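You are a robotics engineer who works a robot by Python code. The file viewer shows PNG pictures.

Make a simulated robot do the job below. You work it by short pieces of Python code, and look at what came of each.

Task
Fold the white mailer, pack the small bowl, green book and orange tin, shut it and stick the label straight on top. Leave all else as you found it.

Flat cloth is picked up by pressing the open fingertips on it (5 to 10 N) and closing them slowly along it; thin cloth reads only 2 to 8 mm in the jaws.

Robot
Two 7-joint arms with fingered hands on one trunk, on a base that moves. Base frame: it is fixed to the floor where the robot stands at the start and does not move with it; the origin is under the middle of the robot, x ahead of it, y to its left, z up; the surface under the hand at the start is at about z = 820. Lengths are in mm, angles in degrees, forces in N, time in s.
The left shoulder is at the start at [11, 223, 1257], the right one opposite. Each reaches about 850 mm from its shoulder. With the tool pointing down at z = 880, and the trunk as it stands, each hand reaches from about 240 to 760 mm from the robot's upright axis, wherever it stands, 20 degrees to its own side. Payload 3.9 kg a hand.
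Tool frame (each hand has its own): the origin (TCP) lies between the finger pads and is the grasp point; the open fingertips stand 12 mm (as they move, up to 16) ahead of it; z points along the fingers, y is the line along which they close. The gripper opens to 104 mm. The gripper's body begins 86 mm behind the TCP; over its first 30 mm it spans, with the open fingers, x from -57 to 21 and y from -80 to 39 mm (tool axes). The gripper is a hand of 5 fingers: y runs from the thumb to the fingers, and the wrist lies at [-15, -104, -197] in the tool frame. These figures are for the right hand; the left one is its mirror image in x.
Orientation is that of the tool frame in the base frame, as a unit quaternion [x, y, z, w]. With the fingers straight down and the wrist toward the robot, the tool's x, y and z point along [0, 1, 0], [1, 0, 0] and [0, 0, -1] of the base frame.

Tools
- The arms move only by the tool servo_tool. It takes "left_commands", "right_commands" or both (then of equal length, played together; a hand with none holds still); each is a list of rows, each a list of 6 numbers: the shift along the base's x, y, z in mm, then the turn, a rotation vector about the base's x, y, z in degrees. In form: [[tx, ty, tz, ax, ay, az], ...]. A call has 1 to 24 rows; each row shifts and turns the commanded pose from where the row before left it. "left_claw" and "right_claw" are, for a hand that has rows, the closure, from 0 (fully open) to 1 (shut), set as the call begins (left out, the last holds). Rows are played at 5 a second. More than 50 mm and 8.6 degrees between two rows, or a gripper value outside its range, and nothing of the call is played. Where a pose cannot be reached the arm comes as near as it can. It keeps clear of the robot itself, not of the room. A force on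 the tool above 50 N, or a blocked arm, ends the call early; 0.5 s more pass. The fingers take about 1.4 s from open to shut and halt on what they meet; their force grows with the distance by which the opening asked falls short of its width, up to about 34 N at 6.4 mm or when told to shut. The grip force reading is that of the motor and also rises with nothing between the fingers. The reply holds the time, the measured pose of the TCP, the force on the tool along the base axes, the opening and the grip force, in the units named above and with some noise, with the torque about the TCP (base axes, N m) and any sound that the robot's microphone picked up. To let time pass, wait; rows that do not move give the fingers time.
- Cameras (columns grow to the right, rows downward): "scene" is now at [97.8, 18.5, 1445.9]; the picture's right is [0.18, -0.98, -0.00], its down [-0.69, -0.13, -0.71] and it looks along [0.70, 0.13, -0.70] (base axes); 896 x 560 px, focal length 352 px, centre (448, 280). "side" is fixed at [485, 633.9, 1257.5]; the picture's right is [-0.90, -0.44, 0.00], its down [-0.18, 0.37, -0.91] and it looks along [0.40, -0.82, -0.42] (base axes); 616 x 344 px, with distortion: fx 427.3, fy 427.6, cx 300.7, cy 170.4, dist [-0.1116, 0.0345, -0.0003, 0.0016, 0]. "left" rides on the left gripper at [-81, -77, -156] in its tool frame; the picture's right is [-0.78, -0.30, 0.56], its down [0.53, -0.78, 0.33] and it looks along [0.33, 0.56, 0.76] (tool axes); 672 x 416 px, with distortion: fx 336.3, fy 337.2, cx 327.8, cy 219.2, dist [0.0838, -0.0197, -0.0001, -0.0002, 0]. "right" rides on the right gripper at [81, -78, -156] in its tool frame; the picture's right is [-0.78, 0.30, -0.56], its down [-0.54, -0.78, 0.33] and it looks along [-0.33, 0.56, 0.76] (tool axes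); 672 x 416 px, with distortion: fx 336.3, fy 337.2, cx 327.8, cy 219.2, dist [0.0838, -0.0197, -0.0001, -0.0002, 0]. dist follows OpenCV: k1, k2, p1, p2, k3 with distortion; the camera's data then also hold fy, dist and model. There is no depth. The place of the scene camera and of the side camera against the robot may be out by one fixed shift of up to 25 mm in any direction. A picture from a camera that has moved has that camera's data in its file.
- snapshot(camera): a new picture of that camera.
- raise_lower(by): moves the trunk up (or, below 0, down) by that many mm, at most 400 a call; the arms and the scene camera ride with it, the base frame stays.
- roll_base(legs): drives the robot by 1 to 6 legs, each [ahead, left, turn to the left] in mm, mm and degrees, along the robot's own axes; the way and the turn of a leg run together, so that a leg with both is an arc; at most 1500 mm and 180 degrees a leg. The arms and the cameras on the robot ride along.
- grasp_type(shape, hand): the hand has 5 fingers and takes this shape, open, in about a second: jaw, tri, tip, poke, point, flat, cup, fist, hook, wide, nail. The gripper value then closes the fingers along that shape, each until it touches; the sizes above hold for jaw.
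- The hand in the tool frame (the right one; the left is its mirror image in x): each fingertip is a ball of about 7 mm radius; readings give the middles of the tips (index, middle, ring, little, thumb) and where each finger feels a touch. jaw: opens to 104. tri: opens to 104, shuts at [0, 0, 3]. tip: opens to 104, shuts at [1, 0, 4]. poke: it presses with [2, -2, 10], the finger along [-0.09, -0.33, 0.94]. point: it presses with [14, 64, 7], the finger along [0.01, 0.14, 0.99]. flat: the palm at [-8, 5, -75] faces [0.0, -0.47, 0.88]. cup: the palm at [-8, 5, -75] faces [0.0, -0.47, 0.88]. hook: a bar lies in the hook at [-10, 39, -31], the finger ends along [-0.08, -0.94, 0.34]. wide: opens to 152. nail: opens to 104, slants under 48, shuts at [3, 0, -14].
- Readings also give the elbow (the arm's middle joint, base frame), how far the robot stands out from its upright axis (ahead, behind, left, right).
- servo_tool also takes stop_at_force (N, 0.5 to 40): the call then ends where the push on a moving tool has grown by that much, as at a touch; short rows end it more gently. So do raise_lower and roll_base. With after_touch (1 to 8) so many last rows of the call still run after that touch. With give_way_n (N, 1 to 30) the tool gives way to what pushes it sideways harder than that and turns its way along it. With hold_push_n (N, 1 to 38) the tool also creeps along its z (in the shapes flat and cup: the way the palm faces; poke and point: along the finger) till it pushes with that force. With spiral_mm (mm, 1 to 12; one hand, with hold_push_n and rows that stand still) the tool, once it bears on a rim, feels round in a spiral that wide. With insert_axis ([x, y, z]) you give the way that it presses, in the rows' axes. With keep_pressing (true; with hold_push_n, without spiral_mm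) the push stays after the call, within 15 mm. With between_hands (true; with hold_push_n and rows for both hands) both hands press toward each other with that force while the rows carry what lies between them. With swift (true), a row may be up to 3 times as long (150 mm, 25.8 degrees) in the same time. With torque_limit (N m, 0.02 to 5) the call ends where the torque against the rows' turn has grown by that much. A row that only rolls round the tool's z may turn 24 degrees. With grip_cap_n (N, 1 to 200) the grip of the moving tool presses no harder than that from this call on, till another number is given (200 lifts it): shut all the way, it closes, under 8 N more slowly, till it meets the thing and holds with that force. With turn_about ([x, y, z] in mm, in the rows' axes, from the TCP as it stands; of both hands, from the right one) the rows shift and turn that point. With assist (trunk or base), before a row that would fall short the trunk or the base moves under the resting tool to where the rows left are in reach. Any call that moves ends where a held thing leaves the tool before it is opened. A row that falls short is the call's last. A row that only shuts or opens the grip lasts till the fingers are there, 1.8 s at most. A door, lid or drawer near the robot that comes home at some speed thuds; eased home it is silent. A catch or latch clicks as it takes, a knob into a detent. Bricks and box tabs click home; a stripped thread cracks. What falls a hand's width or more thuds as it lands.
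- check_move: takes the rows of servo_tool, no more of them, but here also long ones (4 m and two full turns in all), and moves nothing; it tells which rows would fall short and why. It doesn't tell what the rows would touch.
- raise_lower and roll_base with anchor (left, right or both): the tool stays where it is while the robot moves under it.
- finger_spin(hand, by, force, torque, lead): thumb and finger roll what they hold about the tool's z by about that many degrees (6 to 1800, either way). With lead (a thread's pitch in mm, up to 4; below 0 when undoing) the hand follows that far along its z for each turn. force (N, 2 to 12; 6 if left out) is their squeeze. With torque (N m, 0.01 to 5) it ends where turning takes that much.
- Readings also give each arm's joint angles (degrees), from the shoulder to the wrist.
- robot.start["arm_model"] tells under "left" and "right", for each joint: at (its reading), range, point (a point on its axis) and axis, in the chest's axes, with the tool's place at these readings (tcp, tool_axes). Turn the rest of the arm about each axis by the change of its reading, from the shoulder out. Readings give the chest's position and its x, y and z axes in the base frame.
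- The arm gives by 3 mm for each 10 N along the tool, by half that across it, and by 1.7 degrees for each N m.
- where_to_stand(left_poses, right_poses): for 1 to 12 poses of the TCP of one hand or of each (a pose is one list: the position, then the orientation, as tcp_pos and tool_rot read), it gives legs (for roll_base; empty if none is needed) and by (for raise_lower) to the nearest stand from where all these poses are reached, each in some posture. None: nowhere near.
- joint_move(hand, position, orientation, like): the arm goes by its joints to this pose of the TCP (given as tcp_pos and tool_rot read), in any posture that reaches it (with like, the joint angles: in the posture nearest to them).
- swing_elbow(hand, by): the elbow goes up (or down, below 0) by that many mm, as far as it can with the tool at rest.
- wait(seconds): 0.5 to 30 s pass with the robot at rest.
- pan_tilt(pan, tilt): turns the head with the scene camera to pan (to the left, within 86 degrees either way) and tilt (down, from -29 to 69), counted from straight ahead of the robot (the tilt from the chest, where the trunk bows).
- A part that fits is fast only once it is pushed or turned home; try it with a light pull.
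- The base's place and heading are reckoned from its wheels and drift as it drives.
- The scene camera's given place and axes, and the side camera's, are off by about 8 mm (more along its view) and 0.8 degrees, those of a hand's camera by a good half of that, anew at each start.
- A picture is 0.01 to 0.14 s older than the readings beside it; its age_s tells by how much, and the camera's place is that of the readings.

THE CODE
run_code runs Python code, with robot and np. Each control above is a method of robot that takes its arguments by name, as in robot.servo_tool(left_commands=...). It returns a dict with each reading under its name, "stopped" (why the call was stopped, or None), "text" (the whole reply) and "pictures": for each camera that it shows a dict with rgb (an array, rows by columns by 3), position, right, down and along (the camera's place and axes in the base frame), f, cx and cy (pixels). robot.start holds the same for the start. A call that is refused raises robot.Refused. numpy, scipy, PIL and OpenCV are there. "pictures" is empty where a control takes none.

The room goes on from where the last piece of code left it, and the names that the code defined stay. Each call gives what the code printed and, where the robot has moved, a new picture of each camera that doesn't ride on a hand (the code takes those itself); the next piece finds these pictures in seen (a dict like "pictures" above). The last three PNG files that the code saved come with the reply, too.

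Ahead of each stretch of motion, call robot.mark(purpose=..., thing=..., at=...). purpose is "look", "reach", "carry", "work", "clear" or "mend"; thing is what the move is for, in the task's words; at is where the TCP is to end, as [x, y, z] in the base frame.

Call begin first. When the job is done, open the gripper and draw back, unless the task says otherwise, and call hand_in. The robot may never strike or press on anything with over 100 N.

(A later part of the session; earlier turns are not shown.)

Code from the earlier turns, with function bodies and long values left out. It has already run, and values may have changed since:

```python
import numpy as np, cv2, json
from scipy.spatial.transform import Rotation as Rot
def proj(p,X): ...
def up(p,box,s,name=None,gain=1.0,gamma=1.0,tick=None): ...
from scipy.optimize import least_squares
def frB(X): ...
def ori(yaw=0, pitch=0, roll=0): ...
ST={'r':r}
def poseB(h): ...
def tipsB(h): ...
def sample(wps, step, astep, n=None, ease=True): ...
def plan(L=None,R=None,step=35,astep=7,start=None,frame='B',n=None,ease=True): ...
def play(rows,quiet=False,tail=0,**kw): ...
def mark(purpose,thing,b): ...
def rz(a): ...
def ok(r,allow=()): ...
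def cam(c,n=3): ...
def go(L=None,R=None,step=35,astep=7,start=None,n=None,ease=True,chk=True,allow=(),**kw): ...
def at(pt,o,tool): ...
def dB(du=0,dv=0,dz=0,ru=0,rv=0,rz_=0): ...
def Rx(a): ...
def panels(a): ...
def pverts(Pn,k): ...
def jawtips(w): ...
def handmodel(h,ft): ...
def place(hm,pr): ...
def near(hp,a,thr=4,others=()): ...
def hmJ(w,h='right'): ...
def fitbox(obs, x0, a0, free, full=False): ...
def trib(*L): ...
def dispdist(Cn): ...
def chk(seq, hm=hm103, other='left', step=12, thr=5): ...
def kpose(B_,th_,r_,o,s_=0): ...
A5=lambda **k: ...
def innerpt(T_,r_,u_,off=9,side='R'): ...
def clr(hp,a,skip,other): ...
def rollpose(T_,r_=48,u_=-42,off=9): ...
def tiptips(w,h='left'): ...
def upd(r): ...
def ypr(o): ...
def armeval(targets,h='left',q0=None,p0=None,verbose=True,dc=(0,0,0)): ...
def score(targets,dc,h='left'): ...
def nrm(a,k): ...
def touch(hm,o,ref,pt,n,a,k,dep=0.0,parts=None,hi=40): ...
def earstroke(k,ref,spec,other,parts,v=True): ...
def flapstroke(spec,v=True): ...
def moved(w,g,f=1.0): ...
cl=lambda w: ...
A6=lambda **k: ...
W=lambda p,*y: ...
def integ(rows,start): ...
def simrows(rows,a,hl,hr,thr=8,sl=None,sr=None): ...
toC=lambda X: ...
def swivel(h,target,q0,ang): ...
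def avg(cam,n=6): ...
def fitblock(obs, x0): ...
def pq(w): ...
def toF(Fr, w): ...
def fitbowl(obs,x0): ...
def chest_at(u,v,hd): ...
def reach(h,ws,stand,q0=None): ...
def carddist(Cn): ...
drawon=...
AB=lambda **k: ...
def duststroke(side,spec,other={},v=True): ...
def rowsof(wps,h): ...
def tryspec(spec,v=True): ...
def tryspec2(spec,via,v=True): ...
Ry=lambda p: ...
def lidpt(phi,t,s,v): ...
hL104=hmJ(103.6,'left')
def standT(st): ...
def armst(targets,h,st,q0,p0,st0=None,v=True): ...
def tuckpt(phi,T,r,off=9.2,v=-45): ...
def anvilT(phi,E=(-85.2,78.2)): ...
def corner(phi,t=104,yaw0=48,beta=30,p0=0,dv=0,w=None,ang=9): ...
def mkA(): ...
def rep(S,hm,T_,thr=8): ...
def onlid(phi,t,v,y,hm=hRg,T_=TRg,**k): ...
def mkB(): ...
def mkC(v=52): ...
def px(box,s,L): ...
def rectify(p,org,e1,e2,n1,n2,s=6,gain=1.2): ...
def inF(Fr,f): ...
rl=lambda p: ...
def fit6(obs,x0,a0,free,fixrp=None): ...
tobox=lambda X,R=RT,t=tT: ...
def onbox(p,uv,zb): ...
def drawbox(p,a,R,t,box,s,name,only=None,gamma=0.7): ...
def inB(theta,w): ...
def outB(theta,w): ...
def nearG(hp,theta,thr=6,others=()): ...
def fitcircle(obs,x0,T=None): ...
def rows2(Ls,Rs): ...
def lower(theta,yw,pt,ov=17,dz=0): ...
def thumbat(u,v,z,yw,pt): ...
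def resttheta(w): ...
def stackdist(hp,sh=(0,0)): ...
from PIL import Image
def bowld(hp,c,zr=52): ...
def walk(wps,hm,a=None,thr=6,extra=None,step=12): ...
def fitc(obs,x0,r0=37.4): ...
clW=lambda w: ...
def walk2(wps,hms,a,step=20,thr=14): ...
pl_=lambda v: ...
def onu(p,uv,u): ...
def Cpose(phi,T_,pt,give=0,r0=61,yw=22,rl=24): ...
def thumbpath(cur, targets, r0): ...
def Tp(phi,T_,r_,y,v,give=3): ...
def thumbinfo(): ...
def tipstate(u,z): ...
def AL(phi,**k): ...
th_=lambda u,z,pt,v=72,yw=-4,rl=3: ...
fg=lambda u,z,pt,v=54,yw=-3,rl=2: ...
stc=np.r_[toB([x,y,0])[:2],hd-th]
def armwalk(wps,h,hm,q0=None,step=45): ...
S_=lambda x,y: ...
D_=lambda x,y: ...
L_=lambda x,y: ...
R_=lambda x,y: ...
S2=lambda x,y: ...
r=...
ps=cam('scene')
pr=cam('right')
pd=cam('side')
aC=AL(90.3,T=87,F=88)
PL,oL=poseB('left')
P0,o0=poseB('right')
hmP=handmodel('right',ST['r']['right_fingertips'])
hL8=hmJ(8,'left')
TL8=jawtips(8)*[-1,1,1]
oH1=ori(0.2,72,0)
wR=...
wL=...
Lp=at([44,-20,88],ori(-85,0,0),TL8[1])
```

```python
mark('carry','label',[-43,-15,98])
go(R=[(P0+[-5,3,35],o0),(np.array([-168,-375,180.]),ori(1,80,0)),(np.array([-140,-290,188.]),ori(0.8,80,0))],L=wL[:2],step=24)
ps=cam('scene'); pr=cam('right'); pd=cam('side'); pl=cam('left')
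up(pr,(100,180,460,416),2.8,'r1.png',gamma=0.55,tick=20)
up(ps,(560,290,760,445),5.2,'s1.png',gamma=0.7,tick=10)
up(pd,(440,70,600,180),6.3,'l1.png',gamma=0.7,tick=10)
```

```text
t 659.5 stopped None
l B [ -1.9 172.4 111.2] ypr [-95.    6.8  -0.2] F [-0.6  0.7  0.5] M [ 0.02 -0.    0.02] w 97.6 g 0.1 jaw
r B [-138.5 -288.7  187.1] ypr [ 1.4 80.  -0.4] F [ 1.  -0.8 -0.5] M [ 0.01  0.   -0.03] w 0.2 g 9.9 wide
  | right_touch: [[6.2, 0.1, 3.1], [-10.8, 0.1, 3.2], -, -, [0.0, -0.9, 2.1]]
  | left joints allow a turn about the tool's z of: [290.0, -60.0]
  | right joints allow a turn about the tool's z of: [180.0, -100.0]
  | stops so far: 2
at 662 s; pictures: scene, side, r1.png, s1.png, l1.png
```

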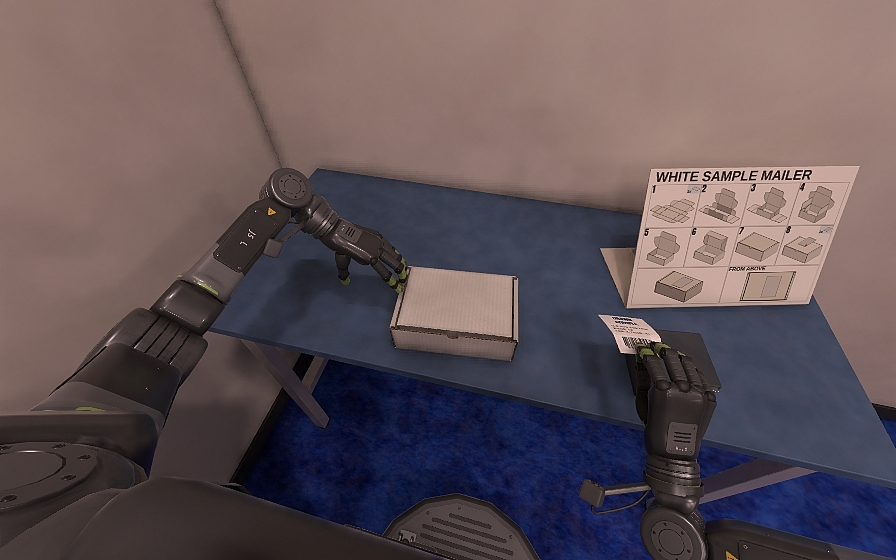

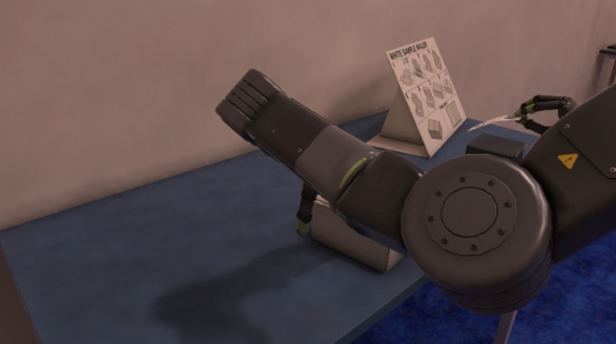

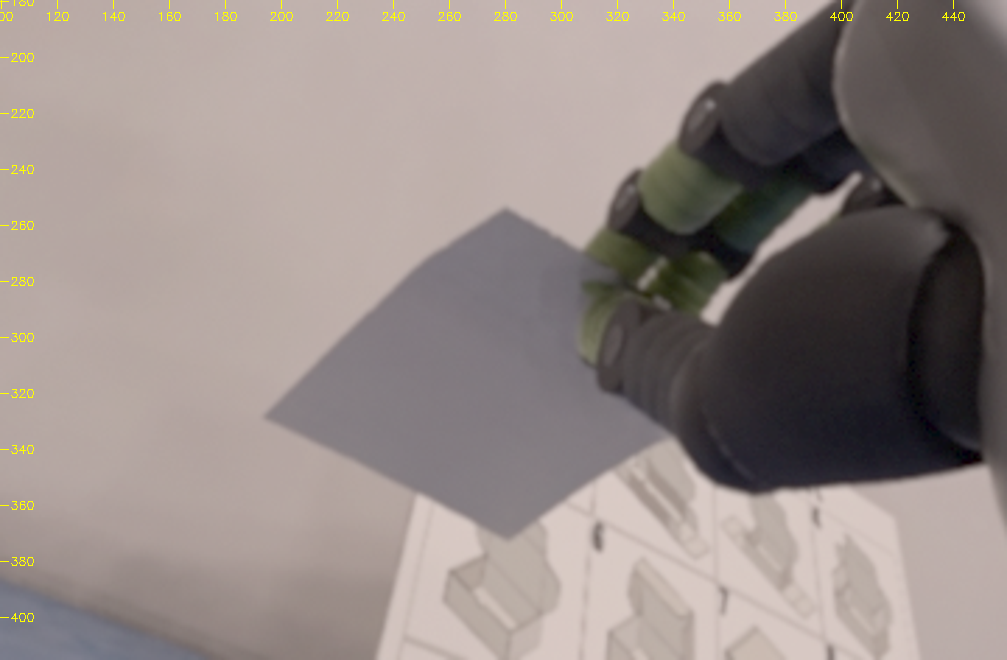

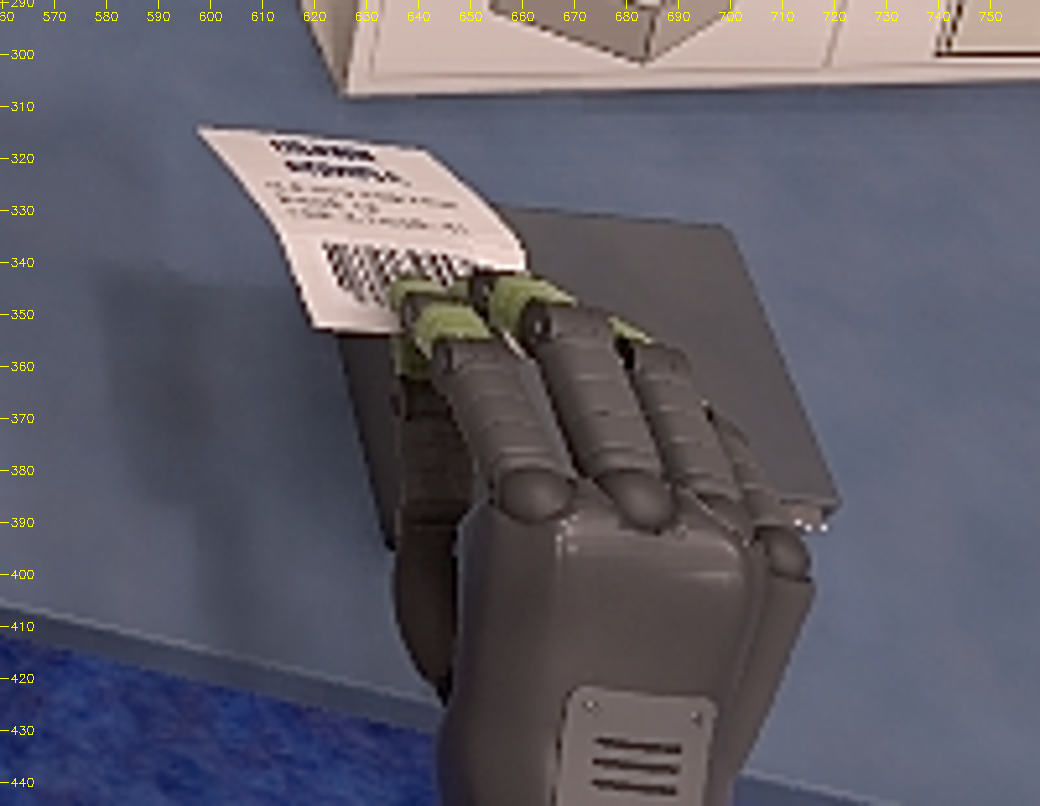

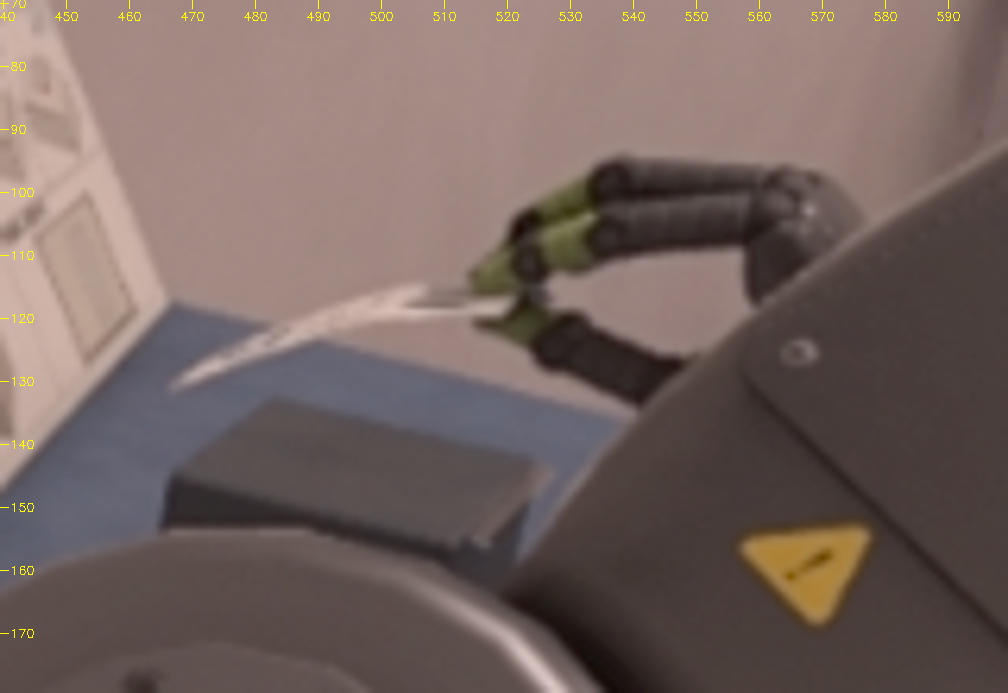

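```python
LW,LL=76.5,115.0
def labpts(z,P,o):
    # z: x0,y0,z0 (near edge middle, tool), yaw about tool y, roll about tool z, three slopes (deg, down from tool z)
    R=Rot.from_euler('YZ',[z[3],z[4]],degrees=True).as_matrix(); c=[np.zeros(3)]
    for a in np.radians(z[5:8]): c.append(c[-1]+LL/3*np.array([0,-np.sin(a),np.cos(a)]))
    c=np.array(c); Lq=(c+[LW/2,0,0])@R.T+z[:3]; Rq=(c-[LW/2,0,0])@R.T+z[:3]
    return Lq@o.T+P,Rq@o.T+P
def fitlab(obs,z0,shift=True):
    P,o=poseB('right')
    def f(z):
        Lq,Rq=labpts(z,P,o); res=[]
        for k,(p,box,s,L,wt) in enumerate(obs):
            X=np.array([(Lq if c[0]=='L' else Rq)[c[1]] for c in L]); uv=np.array(px(box,s,[c[2:] for c in L]))
            if k: X=X+z[8+3*(k-1):11+3*(k-1)]
            res.append(wt*(proj(p,frB(X))-uv).ravel())
        pin=z[1]-(3-z[2])*np.tan(np.radians(z[5]))
        return np.concatenate(res+[z[8:]/3.,[pin*2,z[4]/2]])
    so=least_squares(f,list(z0[:8])+[0]*3*(len(obs)-1)); print(so.x.round(1),'rms %.2f'%np.sqrt((so.fun**2).mean())); return so.x
obs=[(pr,(100,180,460,416),2.8,[('L',0,506,208),('L',1,425,260),('L',3,264,416),('R',3,508,541)],1),
(ps,(560,290,760,445),5.2,[('L',3,198,128),('R',3,427,149),('L',0,313,329)],1.5),
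(pd,(440,70,600,180),6.3,[('L',3,170,389),('L',1,385,318)],1)]
zl=fitlab(obs,[-5,0,-8,0,0,5,20,28])
P,o=poseB('right'); Lq,Rq=labpts(zl,P,o); print(((Lq+Rq)/2-P).round(1)); print((Lq-Rq).round(1))
drawon(pr,[np.vstack([Lq,Rq[::-1]])],(100,180,460,416),2.8,'r1.png')
drawon(ps,[np.vstack([Lq,Rq[::-1]])+zl[8:11]],(580,300,690,370),9,'s1.png')
```

```text
[-4.7  0.3 -6.   0.1  1.1  2.2 21.4 21.4 -0.5  1.1 -0.9 -0.6  0.2 -1.4] rms 0.35
[[ -5.7  -4.8   1.3]
 [ 31.7  -4.1  -6.8]
 [ 64.4  -3.3 -26.7]
 [ 97.2  -2.5 -46.7]]
[[-1.1 76.5  1.4]
 [-1.1 76.5  1.4]
 [-1.1 76.5  1.4]
 [-1.1 76.5  1.4]]
at 662 s; pictures: r1.png, s1.png
```

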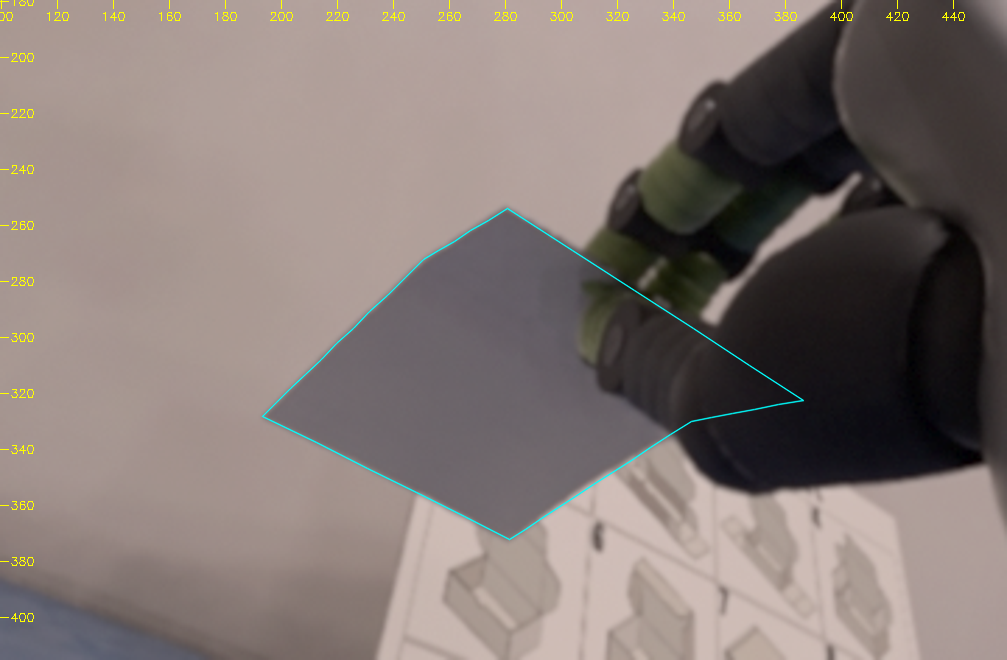

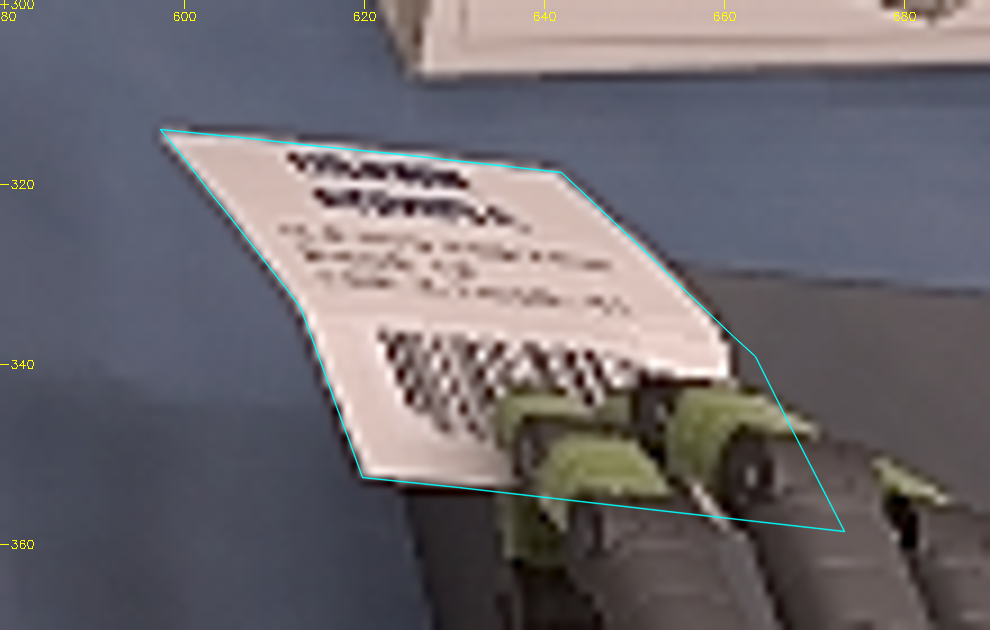

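```python
Ry_=lambda a:Rot.from_rotvec([0,a,0],degrees=True).as_matrix(); Rx_=lambda a:Rot.from_rotvec([a,0,0],degrees=True).as_matrix()
oF=rz(-1.0)@Rx_(-0.7)@o
Hv=(np.array([-33,-15.3,148.]),Ry_(3)@oF); Lq,Rq=labpts(zl,*Hv); print(Lq.round(1),Rq.round(1))
mark('carry','label',Hv[0])
go(R=[(np.array([-75,-130,172.]),Ry_(1.5)@oF),(np.array([-38,-35,156.]),Hv[1]),Hv],L=[(np.array([15,145,126.]),ori(-91,5,0)),(np.array([30,112,126.]),ori(-88,3,0)),(np.array([40,80,120.]),ori(-86,1,0))],step=26,left_claw=cl(8))
ps=cam('scene',5); pr=cam('right'); pl=cam('left'); pd=cam('side')
print(tipsB('left').round(1))
up(ps,(380,250,540,380),6.5,'s1.png',gamma=1.2,tick=10)
up(pr,(0,150,460,416),2.3,'r1.png',gamma=0.7,tick=20)
up(pl,(200,0,672,320),2.2,'l1.png',gamma=0.9,tick=20)
```

```text
[[-38.6  18.3 149.9]
 [ -1.6  18.2 139.9]
 [ 30.   18.2 118.2]
 [ 61.7  18.2  96.6]] [[-38.9 -58.2 149.4]
 [ -1.9 -58.3 139.4]
 [ 29.7 -58.3 117.8]
 [ 61.4 -58.3  96.1]]
t 665.5 stopped None
l B [ 40.5  80.5 119.9] ypr [-86.1   1.1   0.2] F [ 0.4 -0.4 -0.4] M [-0.01  0.01 -0.01] w 8.7 g 0.1 jaw
r B [-32.7 -15.  144.6] ypr [ 5.4 77.1 -5.4] F [ 0.7  0.5 -0.2] M [-0.    0.01  0.  ] w 0.2 g 10.2 wide
  | right_touch: [[5.9, -0.6, 2.5], [-10.5, -0.7, 2.0], -, -, [-0.4, -1.1, 2.8]]
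  | left joints allow a turn about the tool's z of: [310.0, -60.0]
  | right joints allow a turn about the tool's z of: [40.0, -170.0]
  | stops so far: 2
[[ 34.7  69.3 116.3]
 [ 54.3  70.8 115.5]
 [ 67.8  70.2 120.6]
 [ 83.1  69.6 131.5]
 [ 39.1  93.  117.3]]
at 666 s; pictures: scene, side, s1.png, r1.png, l1.png
```

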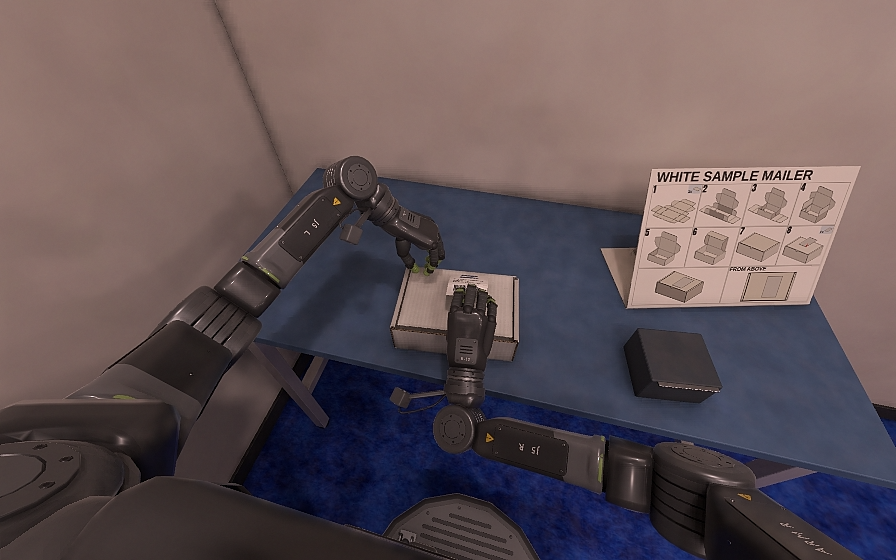

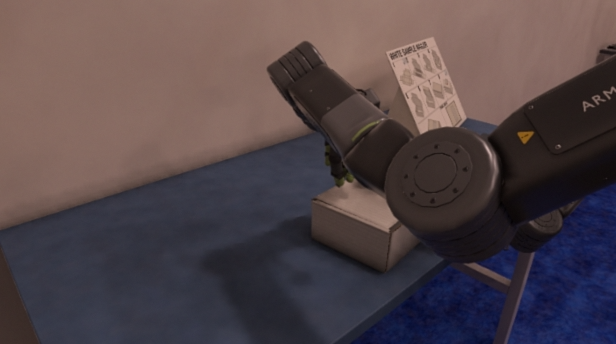

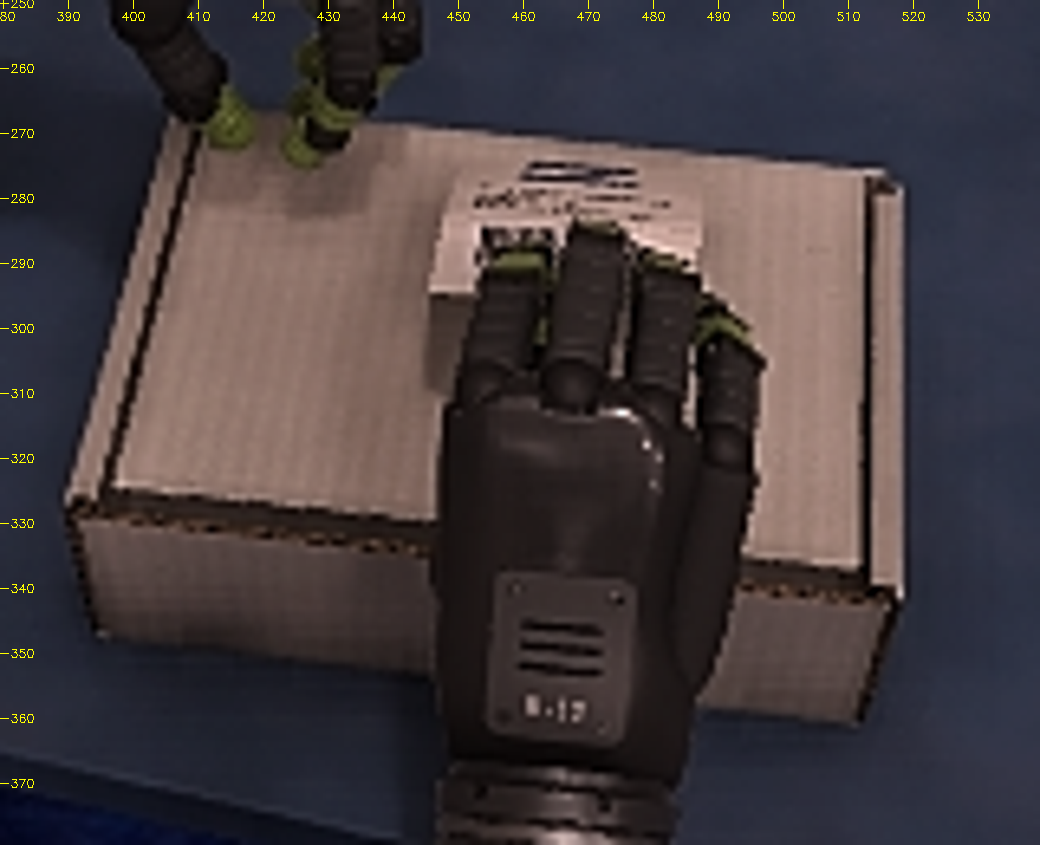

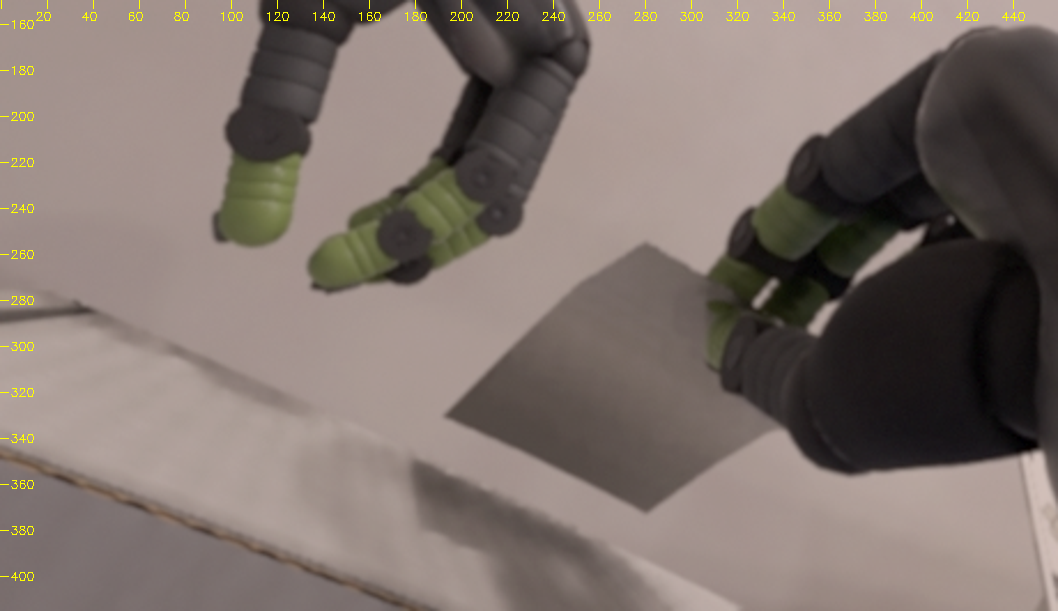

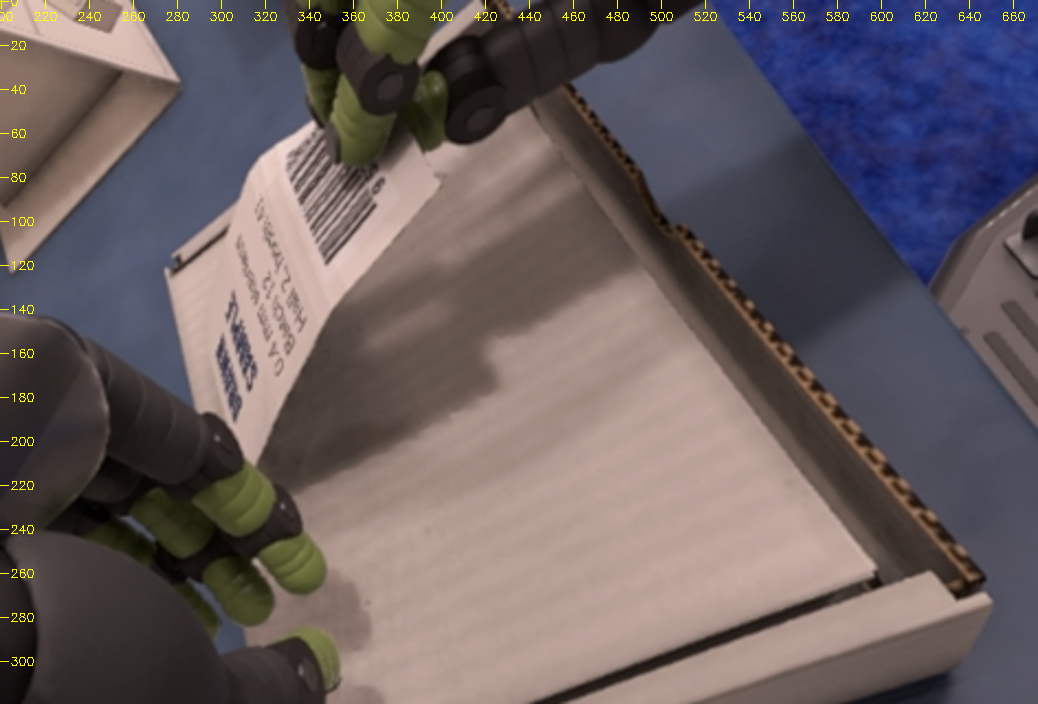

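```python
bs=(380,250,540,380); bl=(200,0,672,320)
obsB=[(ps,bs,6.5,[('lid',150,110,116,488),('lid',150,-110,864,566),('lid',0,-110,866,174),('outR',78,78.5,903,187),('outR',78,-78.5,903,600),('outR',0,-78.5,863,722),('outL',78,78.5,65,497),('outL',78,-78.5,168,118),('outL',0,78.5,98,636)]),
(pl,bl,2.2,[('lid',150,110,876,568),('lid',0,-110,176,271),('outR',78,78.5,173,253),('outL',78,78.5,992,600)])]
zb,a1=fitbox(obsB,[0,0,0],aC,['B','L'])
for o_ in obsB: fitbox([o_],[0,0,0],a1,[])
obsL=[(pr,(0,150,460,416),2.3,[('L',0,646,242),('L',1,579,287),('L',3,444,415),('R',3,646,513)],1),
(ps,bs,6.5,[('L',0,429,292),('L',1,443,224)],1.5),
(pl,bl,2.2,[('L',0,441,180),('L',1,331,305),('R',1,259,157)],1)]
zl=fitlab(obsL,zl); P,o=poseB('right'); Lq,Rq=labpts(zl,P,o); print(Lq.round(1),Rq.round(1))
print('long axis yaw %.2f'%np.degrees(np.arctan2(Lq[3,1]-Lq[0,1],Lq[3,0]-Lq[0,0])),'width yaw %.2f'%np.degrees(np.arctan2(Rq[0,0]-Lq[0,0],Lq[0,1]-Rq[0,1])))
drawon(pl,[np.vstack([Lq,Rq[::-1]])+zl[11:14],pverts(panels(a1),'lid')@rz(zb[2]).T+[zb[0],zb[1],0]],bl,2.2,'l1.png')
drawon(ps,[np.vstack([Lq,Rq[::-1]])+zl[8:11],pverts(panels(a1),'lid')@rz(zb[2]).T+[zb[0],zb[1],0]],bs,6.5,'s1.png',gamma=1.1)
```

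```text
pose [-3.  -1.  -0.6] {'B': 85.7, 'L': 93.3} rms 1.25 max 2.8
pose [-2.  -0.3  0.3] {} rms 0.91 max 1.8
pose [-3.8 -1.5 -1. ] {} rms 1.0 max 1.7
[-4.9  0.9 -4.   3.6  1.6  3.6 -6.1 60.9 -1.5  0.5 -1.4  0.3 -4.2 -3.2] rms 1.46
[[-38.6  18.3 147.3]
 [ -1.9  20.5 136.3]
 [ 36.1  22.8 131.8]
 [ 46.7  24.1  95. ]] [[-34.3 -58.1 145.7]
 [  2.4 -55.8 134.8]
 [ 40.4 -53.6 130.3]
 [ 51.  -52.2  93.4]]
long axis yaw 3.93 width yaw 3.23
at 666 s; pictures: l1.png, s1.png
```

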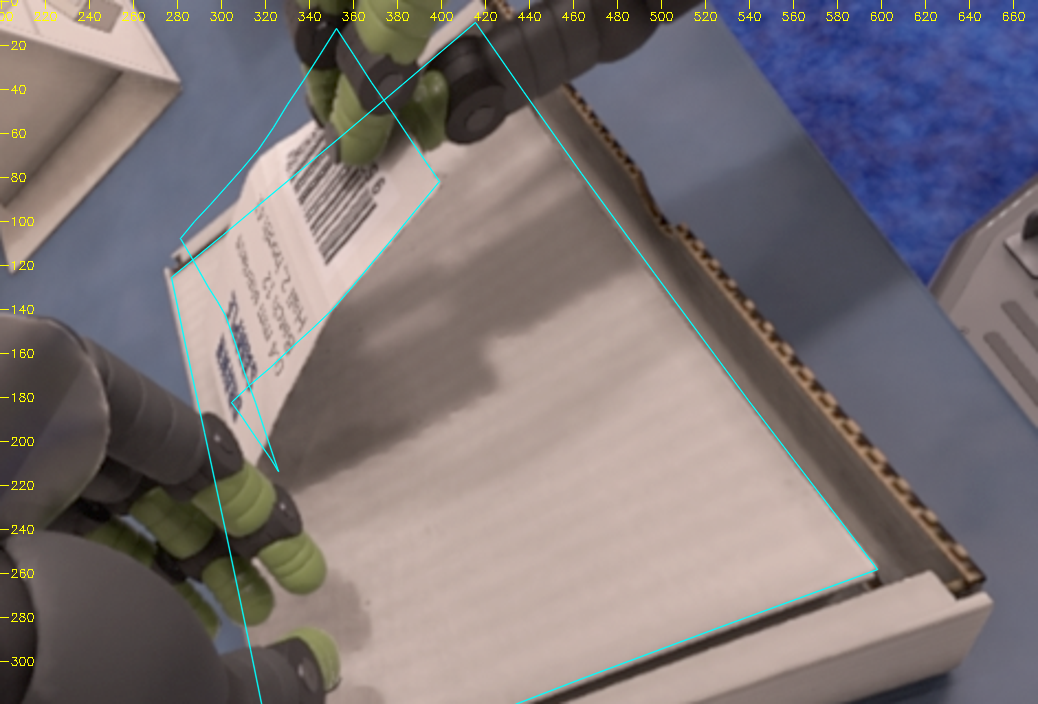

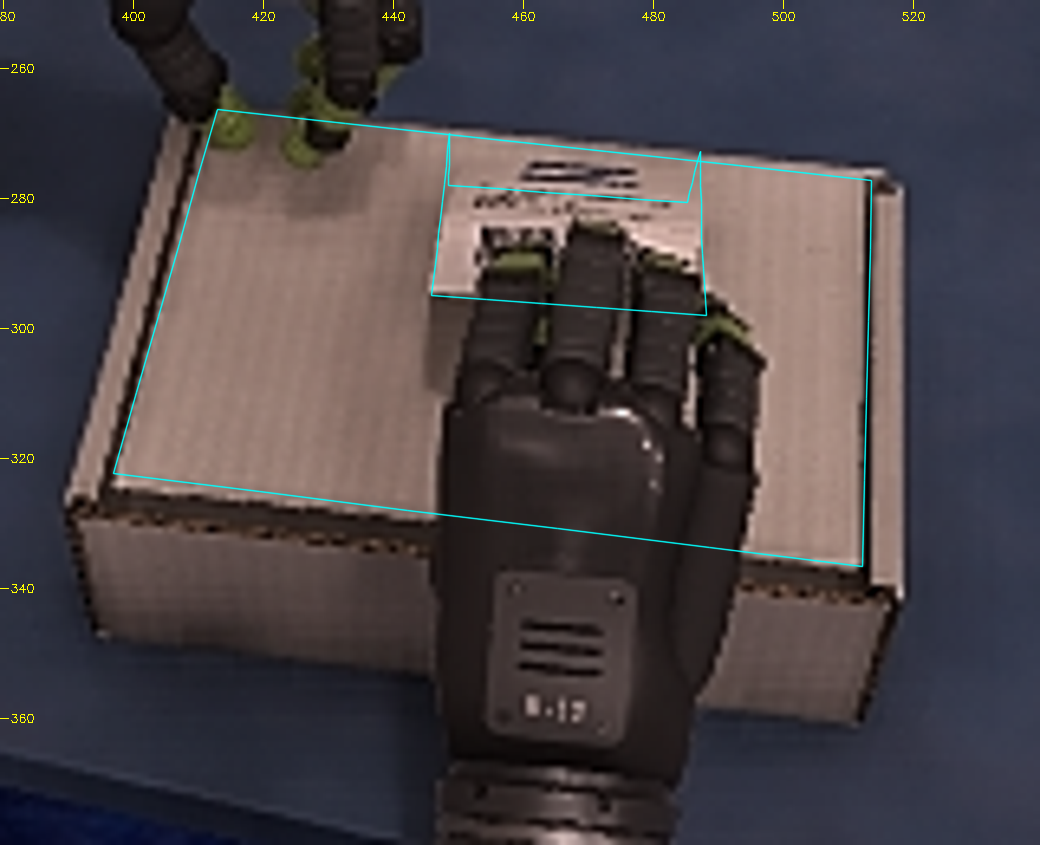

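```python
zl=np.array([-4.7,0.3,-6,0.1,1.1,2.2,21.4,21.4]); P,o=poseB('right'); Lq,Rq=labpts(zl,P,o); print(Lq.round(1),Rq.round(1))
def flat(p,z,ub,vb,s,name,gamma=1.0):
    U,V=np.meshgrid(np.arange(ub[1],ub[0],-1/s),np.arange(vb[1],vb[0],-1/s),indexing='ij'); X=np.c_[U.ravel(),V.ravel(),np.full(U.size,z)]
    uv=proj(p,frB(X)).astype(np.float32); im=cv2.remap(np.asarray(p['rgb']).astype(np.float32),uv[:,0].reshape(U.shape),uv[:,1].reshape(U.shape),cv2.INTER_CUBIC)
    im=(np.clip(im/255,0,1)**gamma*255).astype(np.uint8).copy()
    for u in range(int(np.ceil(ub[0]/20))*20,int(ub[1]),20): y=int((ub[1]-u)*s); cv2.line(im,(0,y),(14,y),(255,255,0),1); cv2.putText(im,str(u),(16,y+4),0,0.4,(255,255,0),1)
    for v in range(int(np.ceil(vb[0]/20))*20,int(vb[1]),20): x=int((vb[1]-v)*s); cv2.line(im,(x,0),(x,14),(255,255,0),1); cv2.putText(im,str(v),(x-10,26),0,0.4,(255,255,0),1)
    if name: Image.fromarray(im).save(name)
    return im
im=flat(pl,140,(-70,50),(-80,50),7,'l1.png')
im=flat(pl,80,(-95,95),(-130,130),4,'r1.png')
im=flat(ps,80,(-95,95),(-130,130),4,'s1.png')
```

```text
[[-38.5  18.6 146.3]
 [ -1.5  18.5 136.3]
 [ 30.2  18.4 114.7]
 [ 61.9  18.3  93.1]] [[-38.6 -57.9 146.4]
 [ -1.6 -58.  136.4]
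 [ 30.1 -58.1 114.9]
 [ 61.8 -58.2  93.3]]
at 666 s; pictures: l1.png, r1.png, s1.png
```

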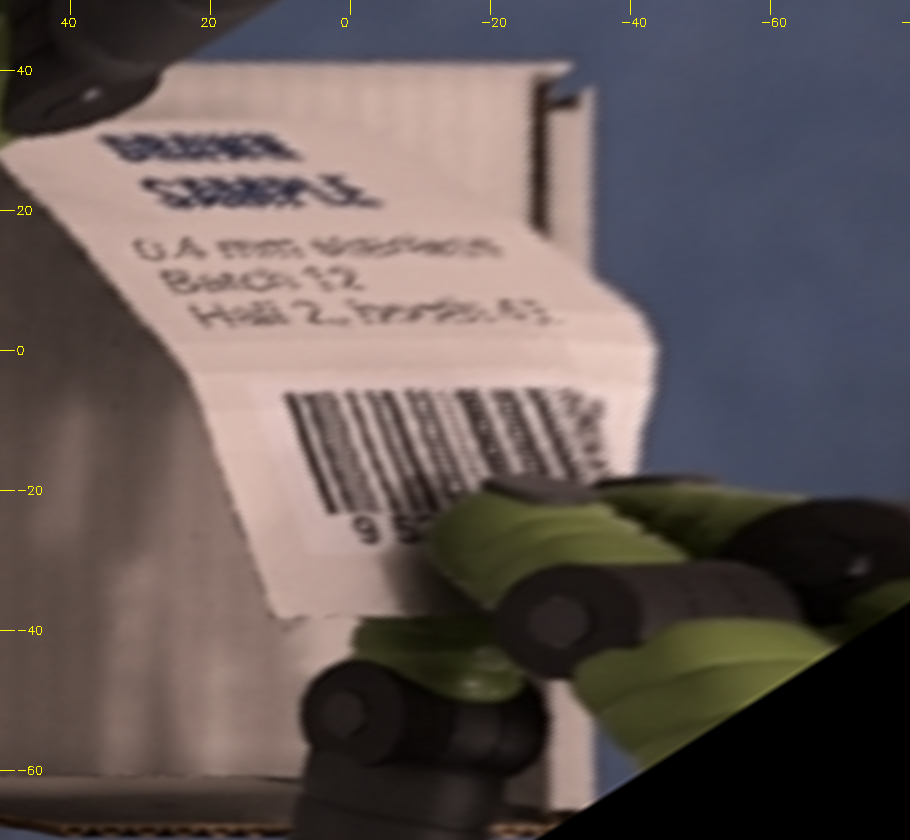

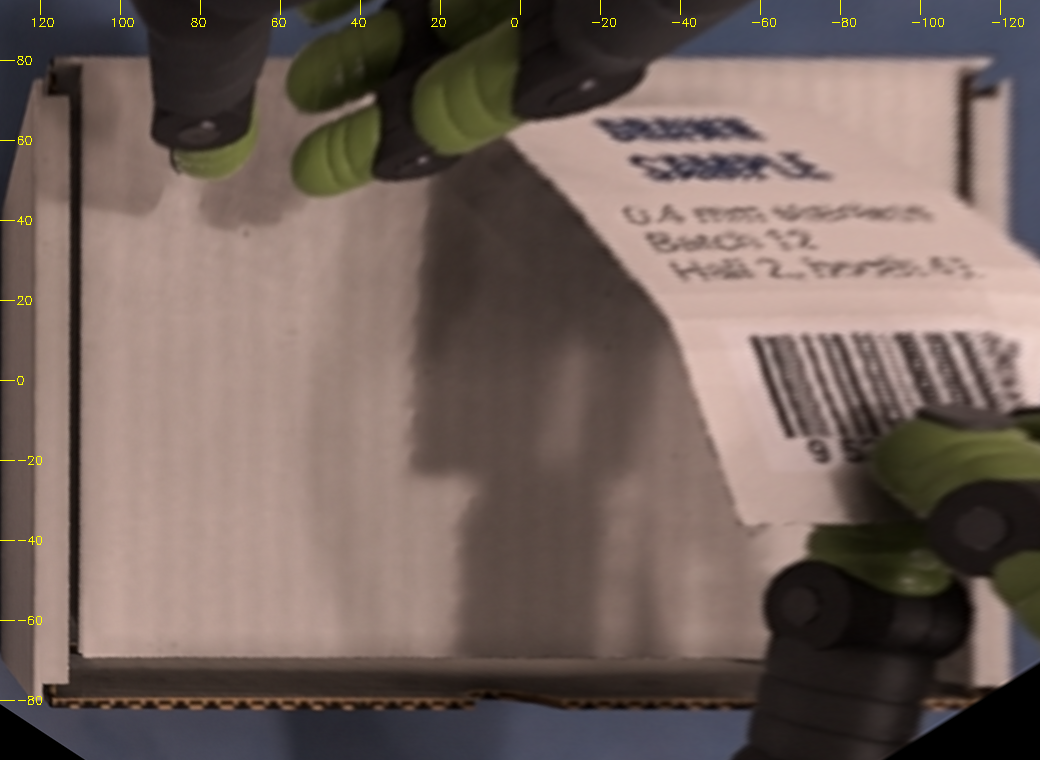

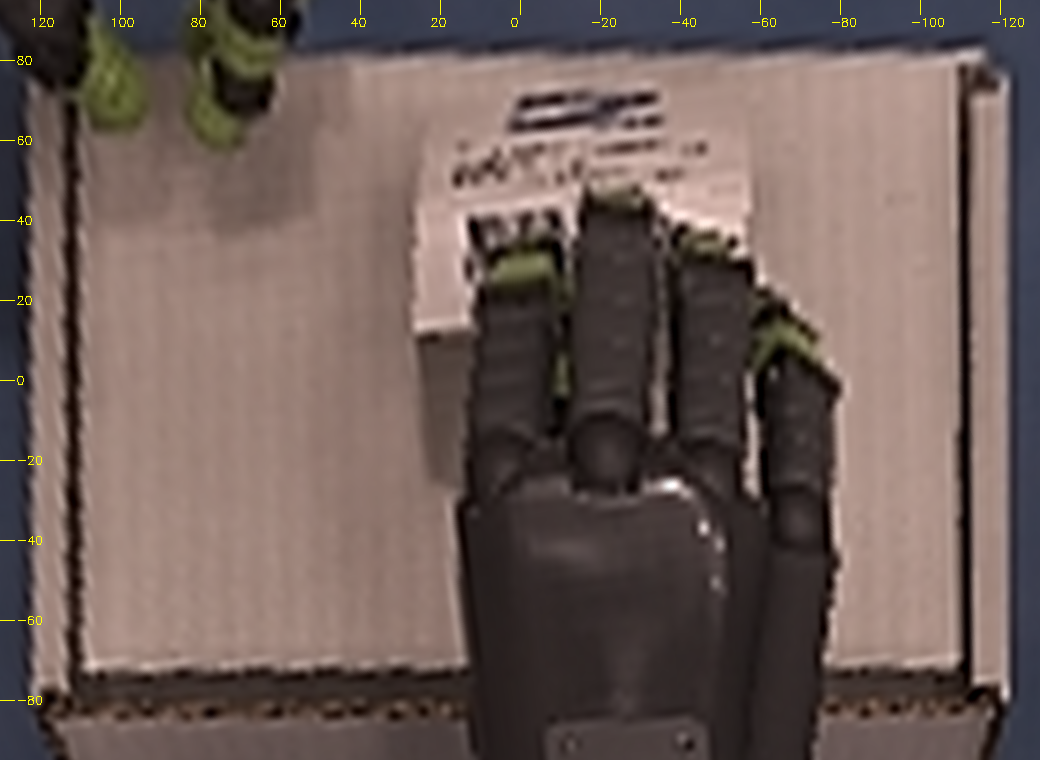

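```python
P,o=poseB('right'); oF=rz(-0.4)@o; FE=np.array([61.9,0,80.3])
def layp(sl,dp,R_=108.3): return (np.array([FE[0]-R_*np.cos(np.radians(sl)),P[1]+0.4,FE[2]+R_*np.sin(np.radians(sl))]),Ry_(dp)@oF)
wps=[layp(28.5,0),layp(22,4,108.8),layp(16,8,108.6),layp(11.2,11.5,108.3)]
for w in wps: print(w[0].round(1),near(place(hmP,w),aC,thr=8))
mark('carry','label',wps[-1][0])
go(R=wps,step=6,astep=3)
ps=cam('scene',5); pr=cam('right'); pl=cam('left')
flat(pl,80.5,(-95,95),(-130,130),4,'r1.png'); flat(ps,80.5,(-95,95),(-130,130),4,'s1.png')
up(pl,(240,0,520,260),3.6,'l1.png',gamma=0.9,tick=20)
```

```text
[-33.3 -14.6 132. ] 
[-39.  -14.6 121.1] 
[-42.5 -14.6 110.2] 
[-44.3 -14.6 101.3] front:{tP: 6, tD: 8} lid:{tP: 4, tD: 5} tuck:{tP: 4, tD: 5}
t 668.2 stopped None
l B [ 40.8  80.4 119.4] ypr [-86.1   1.1   0.2] F [ 0.5 -0.3  0.2] M [ 0.01 -0.03 -0.03] w 8.7 g 0.0 jaw
r B [-44.5 -12.3 102.8] ypr [ 2.5 65.4 -2.7] F [-0.2 -0.   0.5] M [ 0.01 -0.02  0.01] w 0.2 g 9.7 wide
  | right_touch: [[6.1, -0.2, 2.9], [-10.2, -1.1, 2.8], -, -, [-0.2, -1.0, 3.0]]
  | right joints allow a turn about the tool's z of: [40.0, -150.0]
  | stops so far: 2
at 668 s; pictures: scene, side, r1.png, s1.png, l1.png
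```

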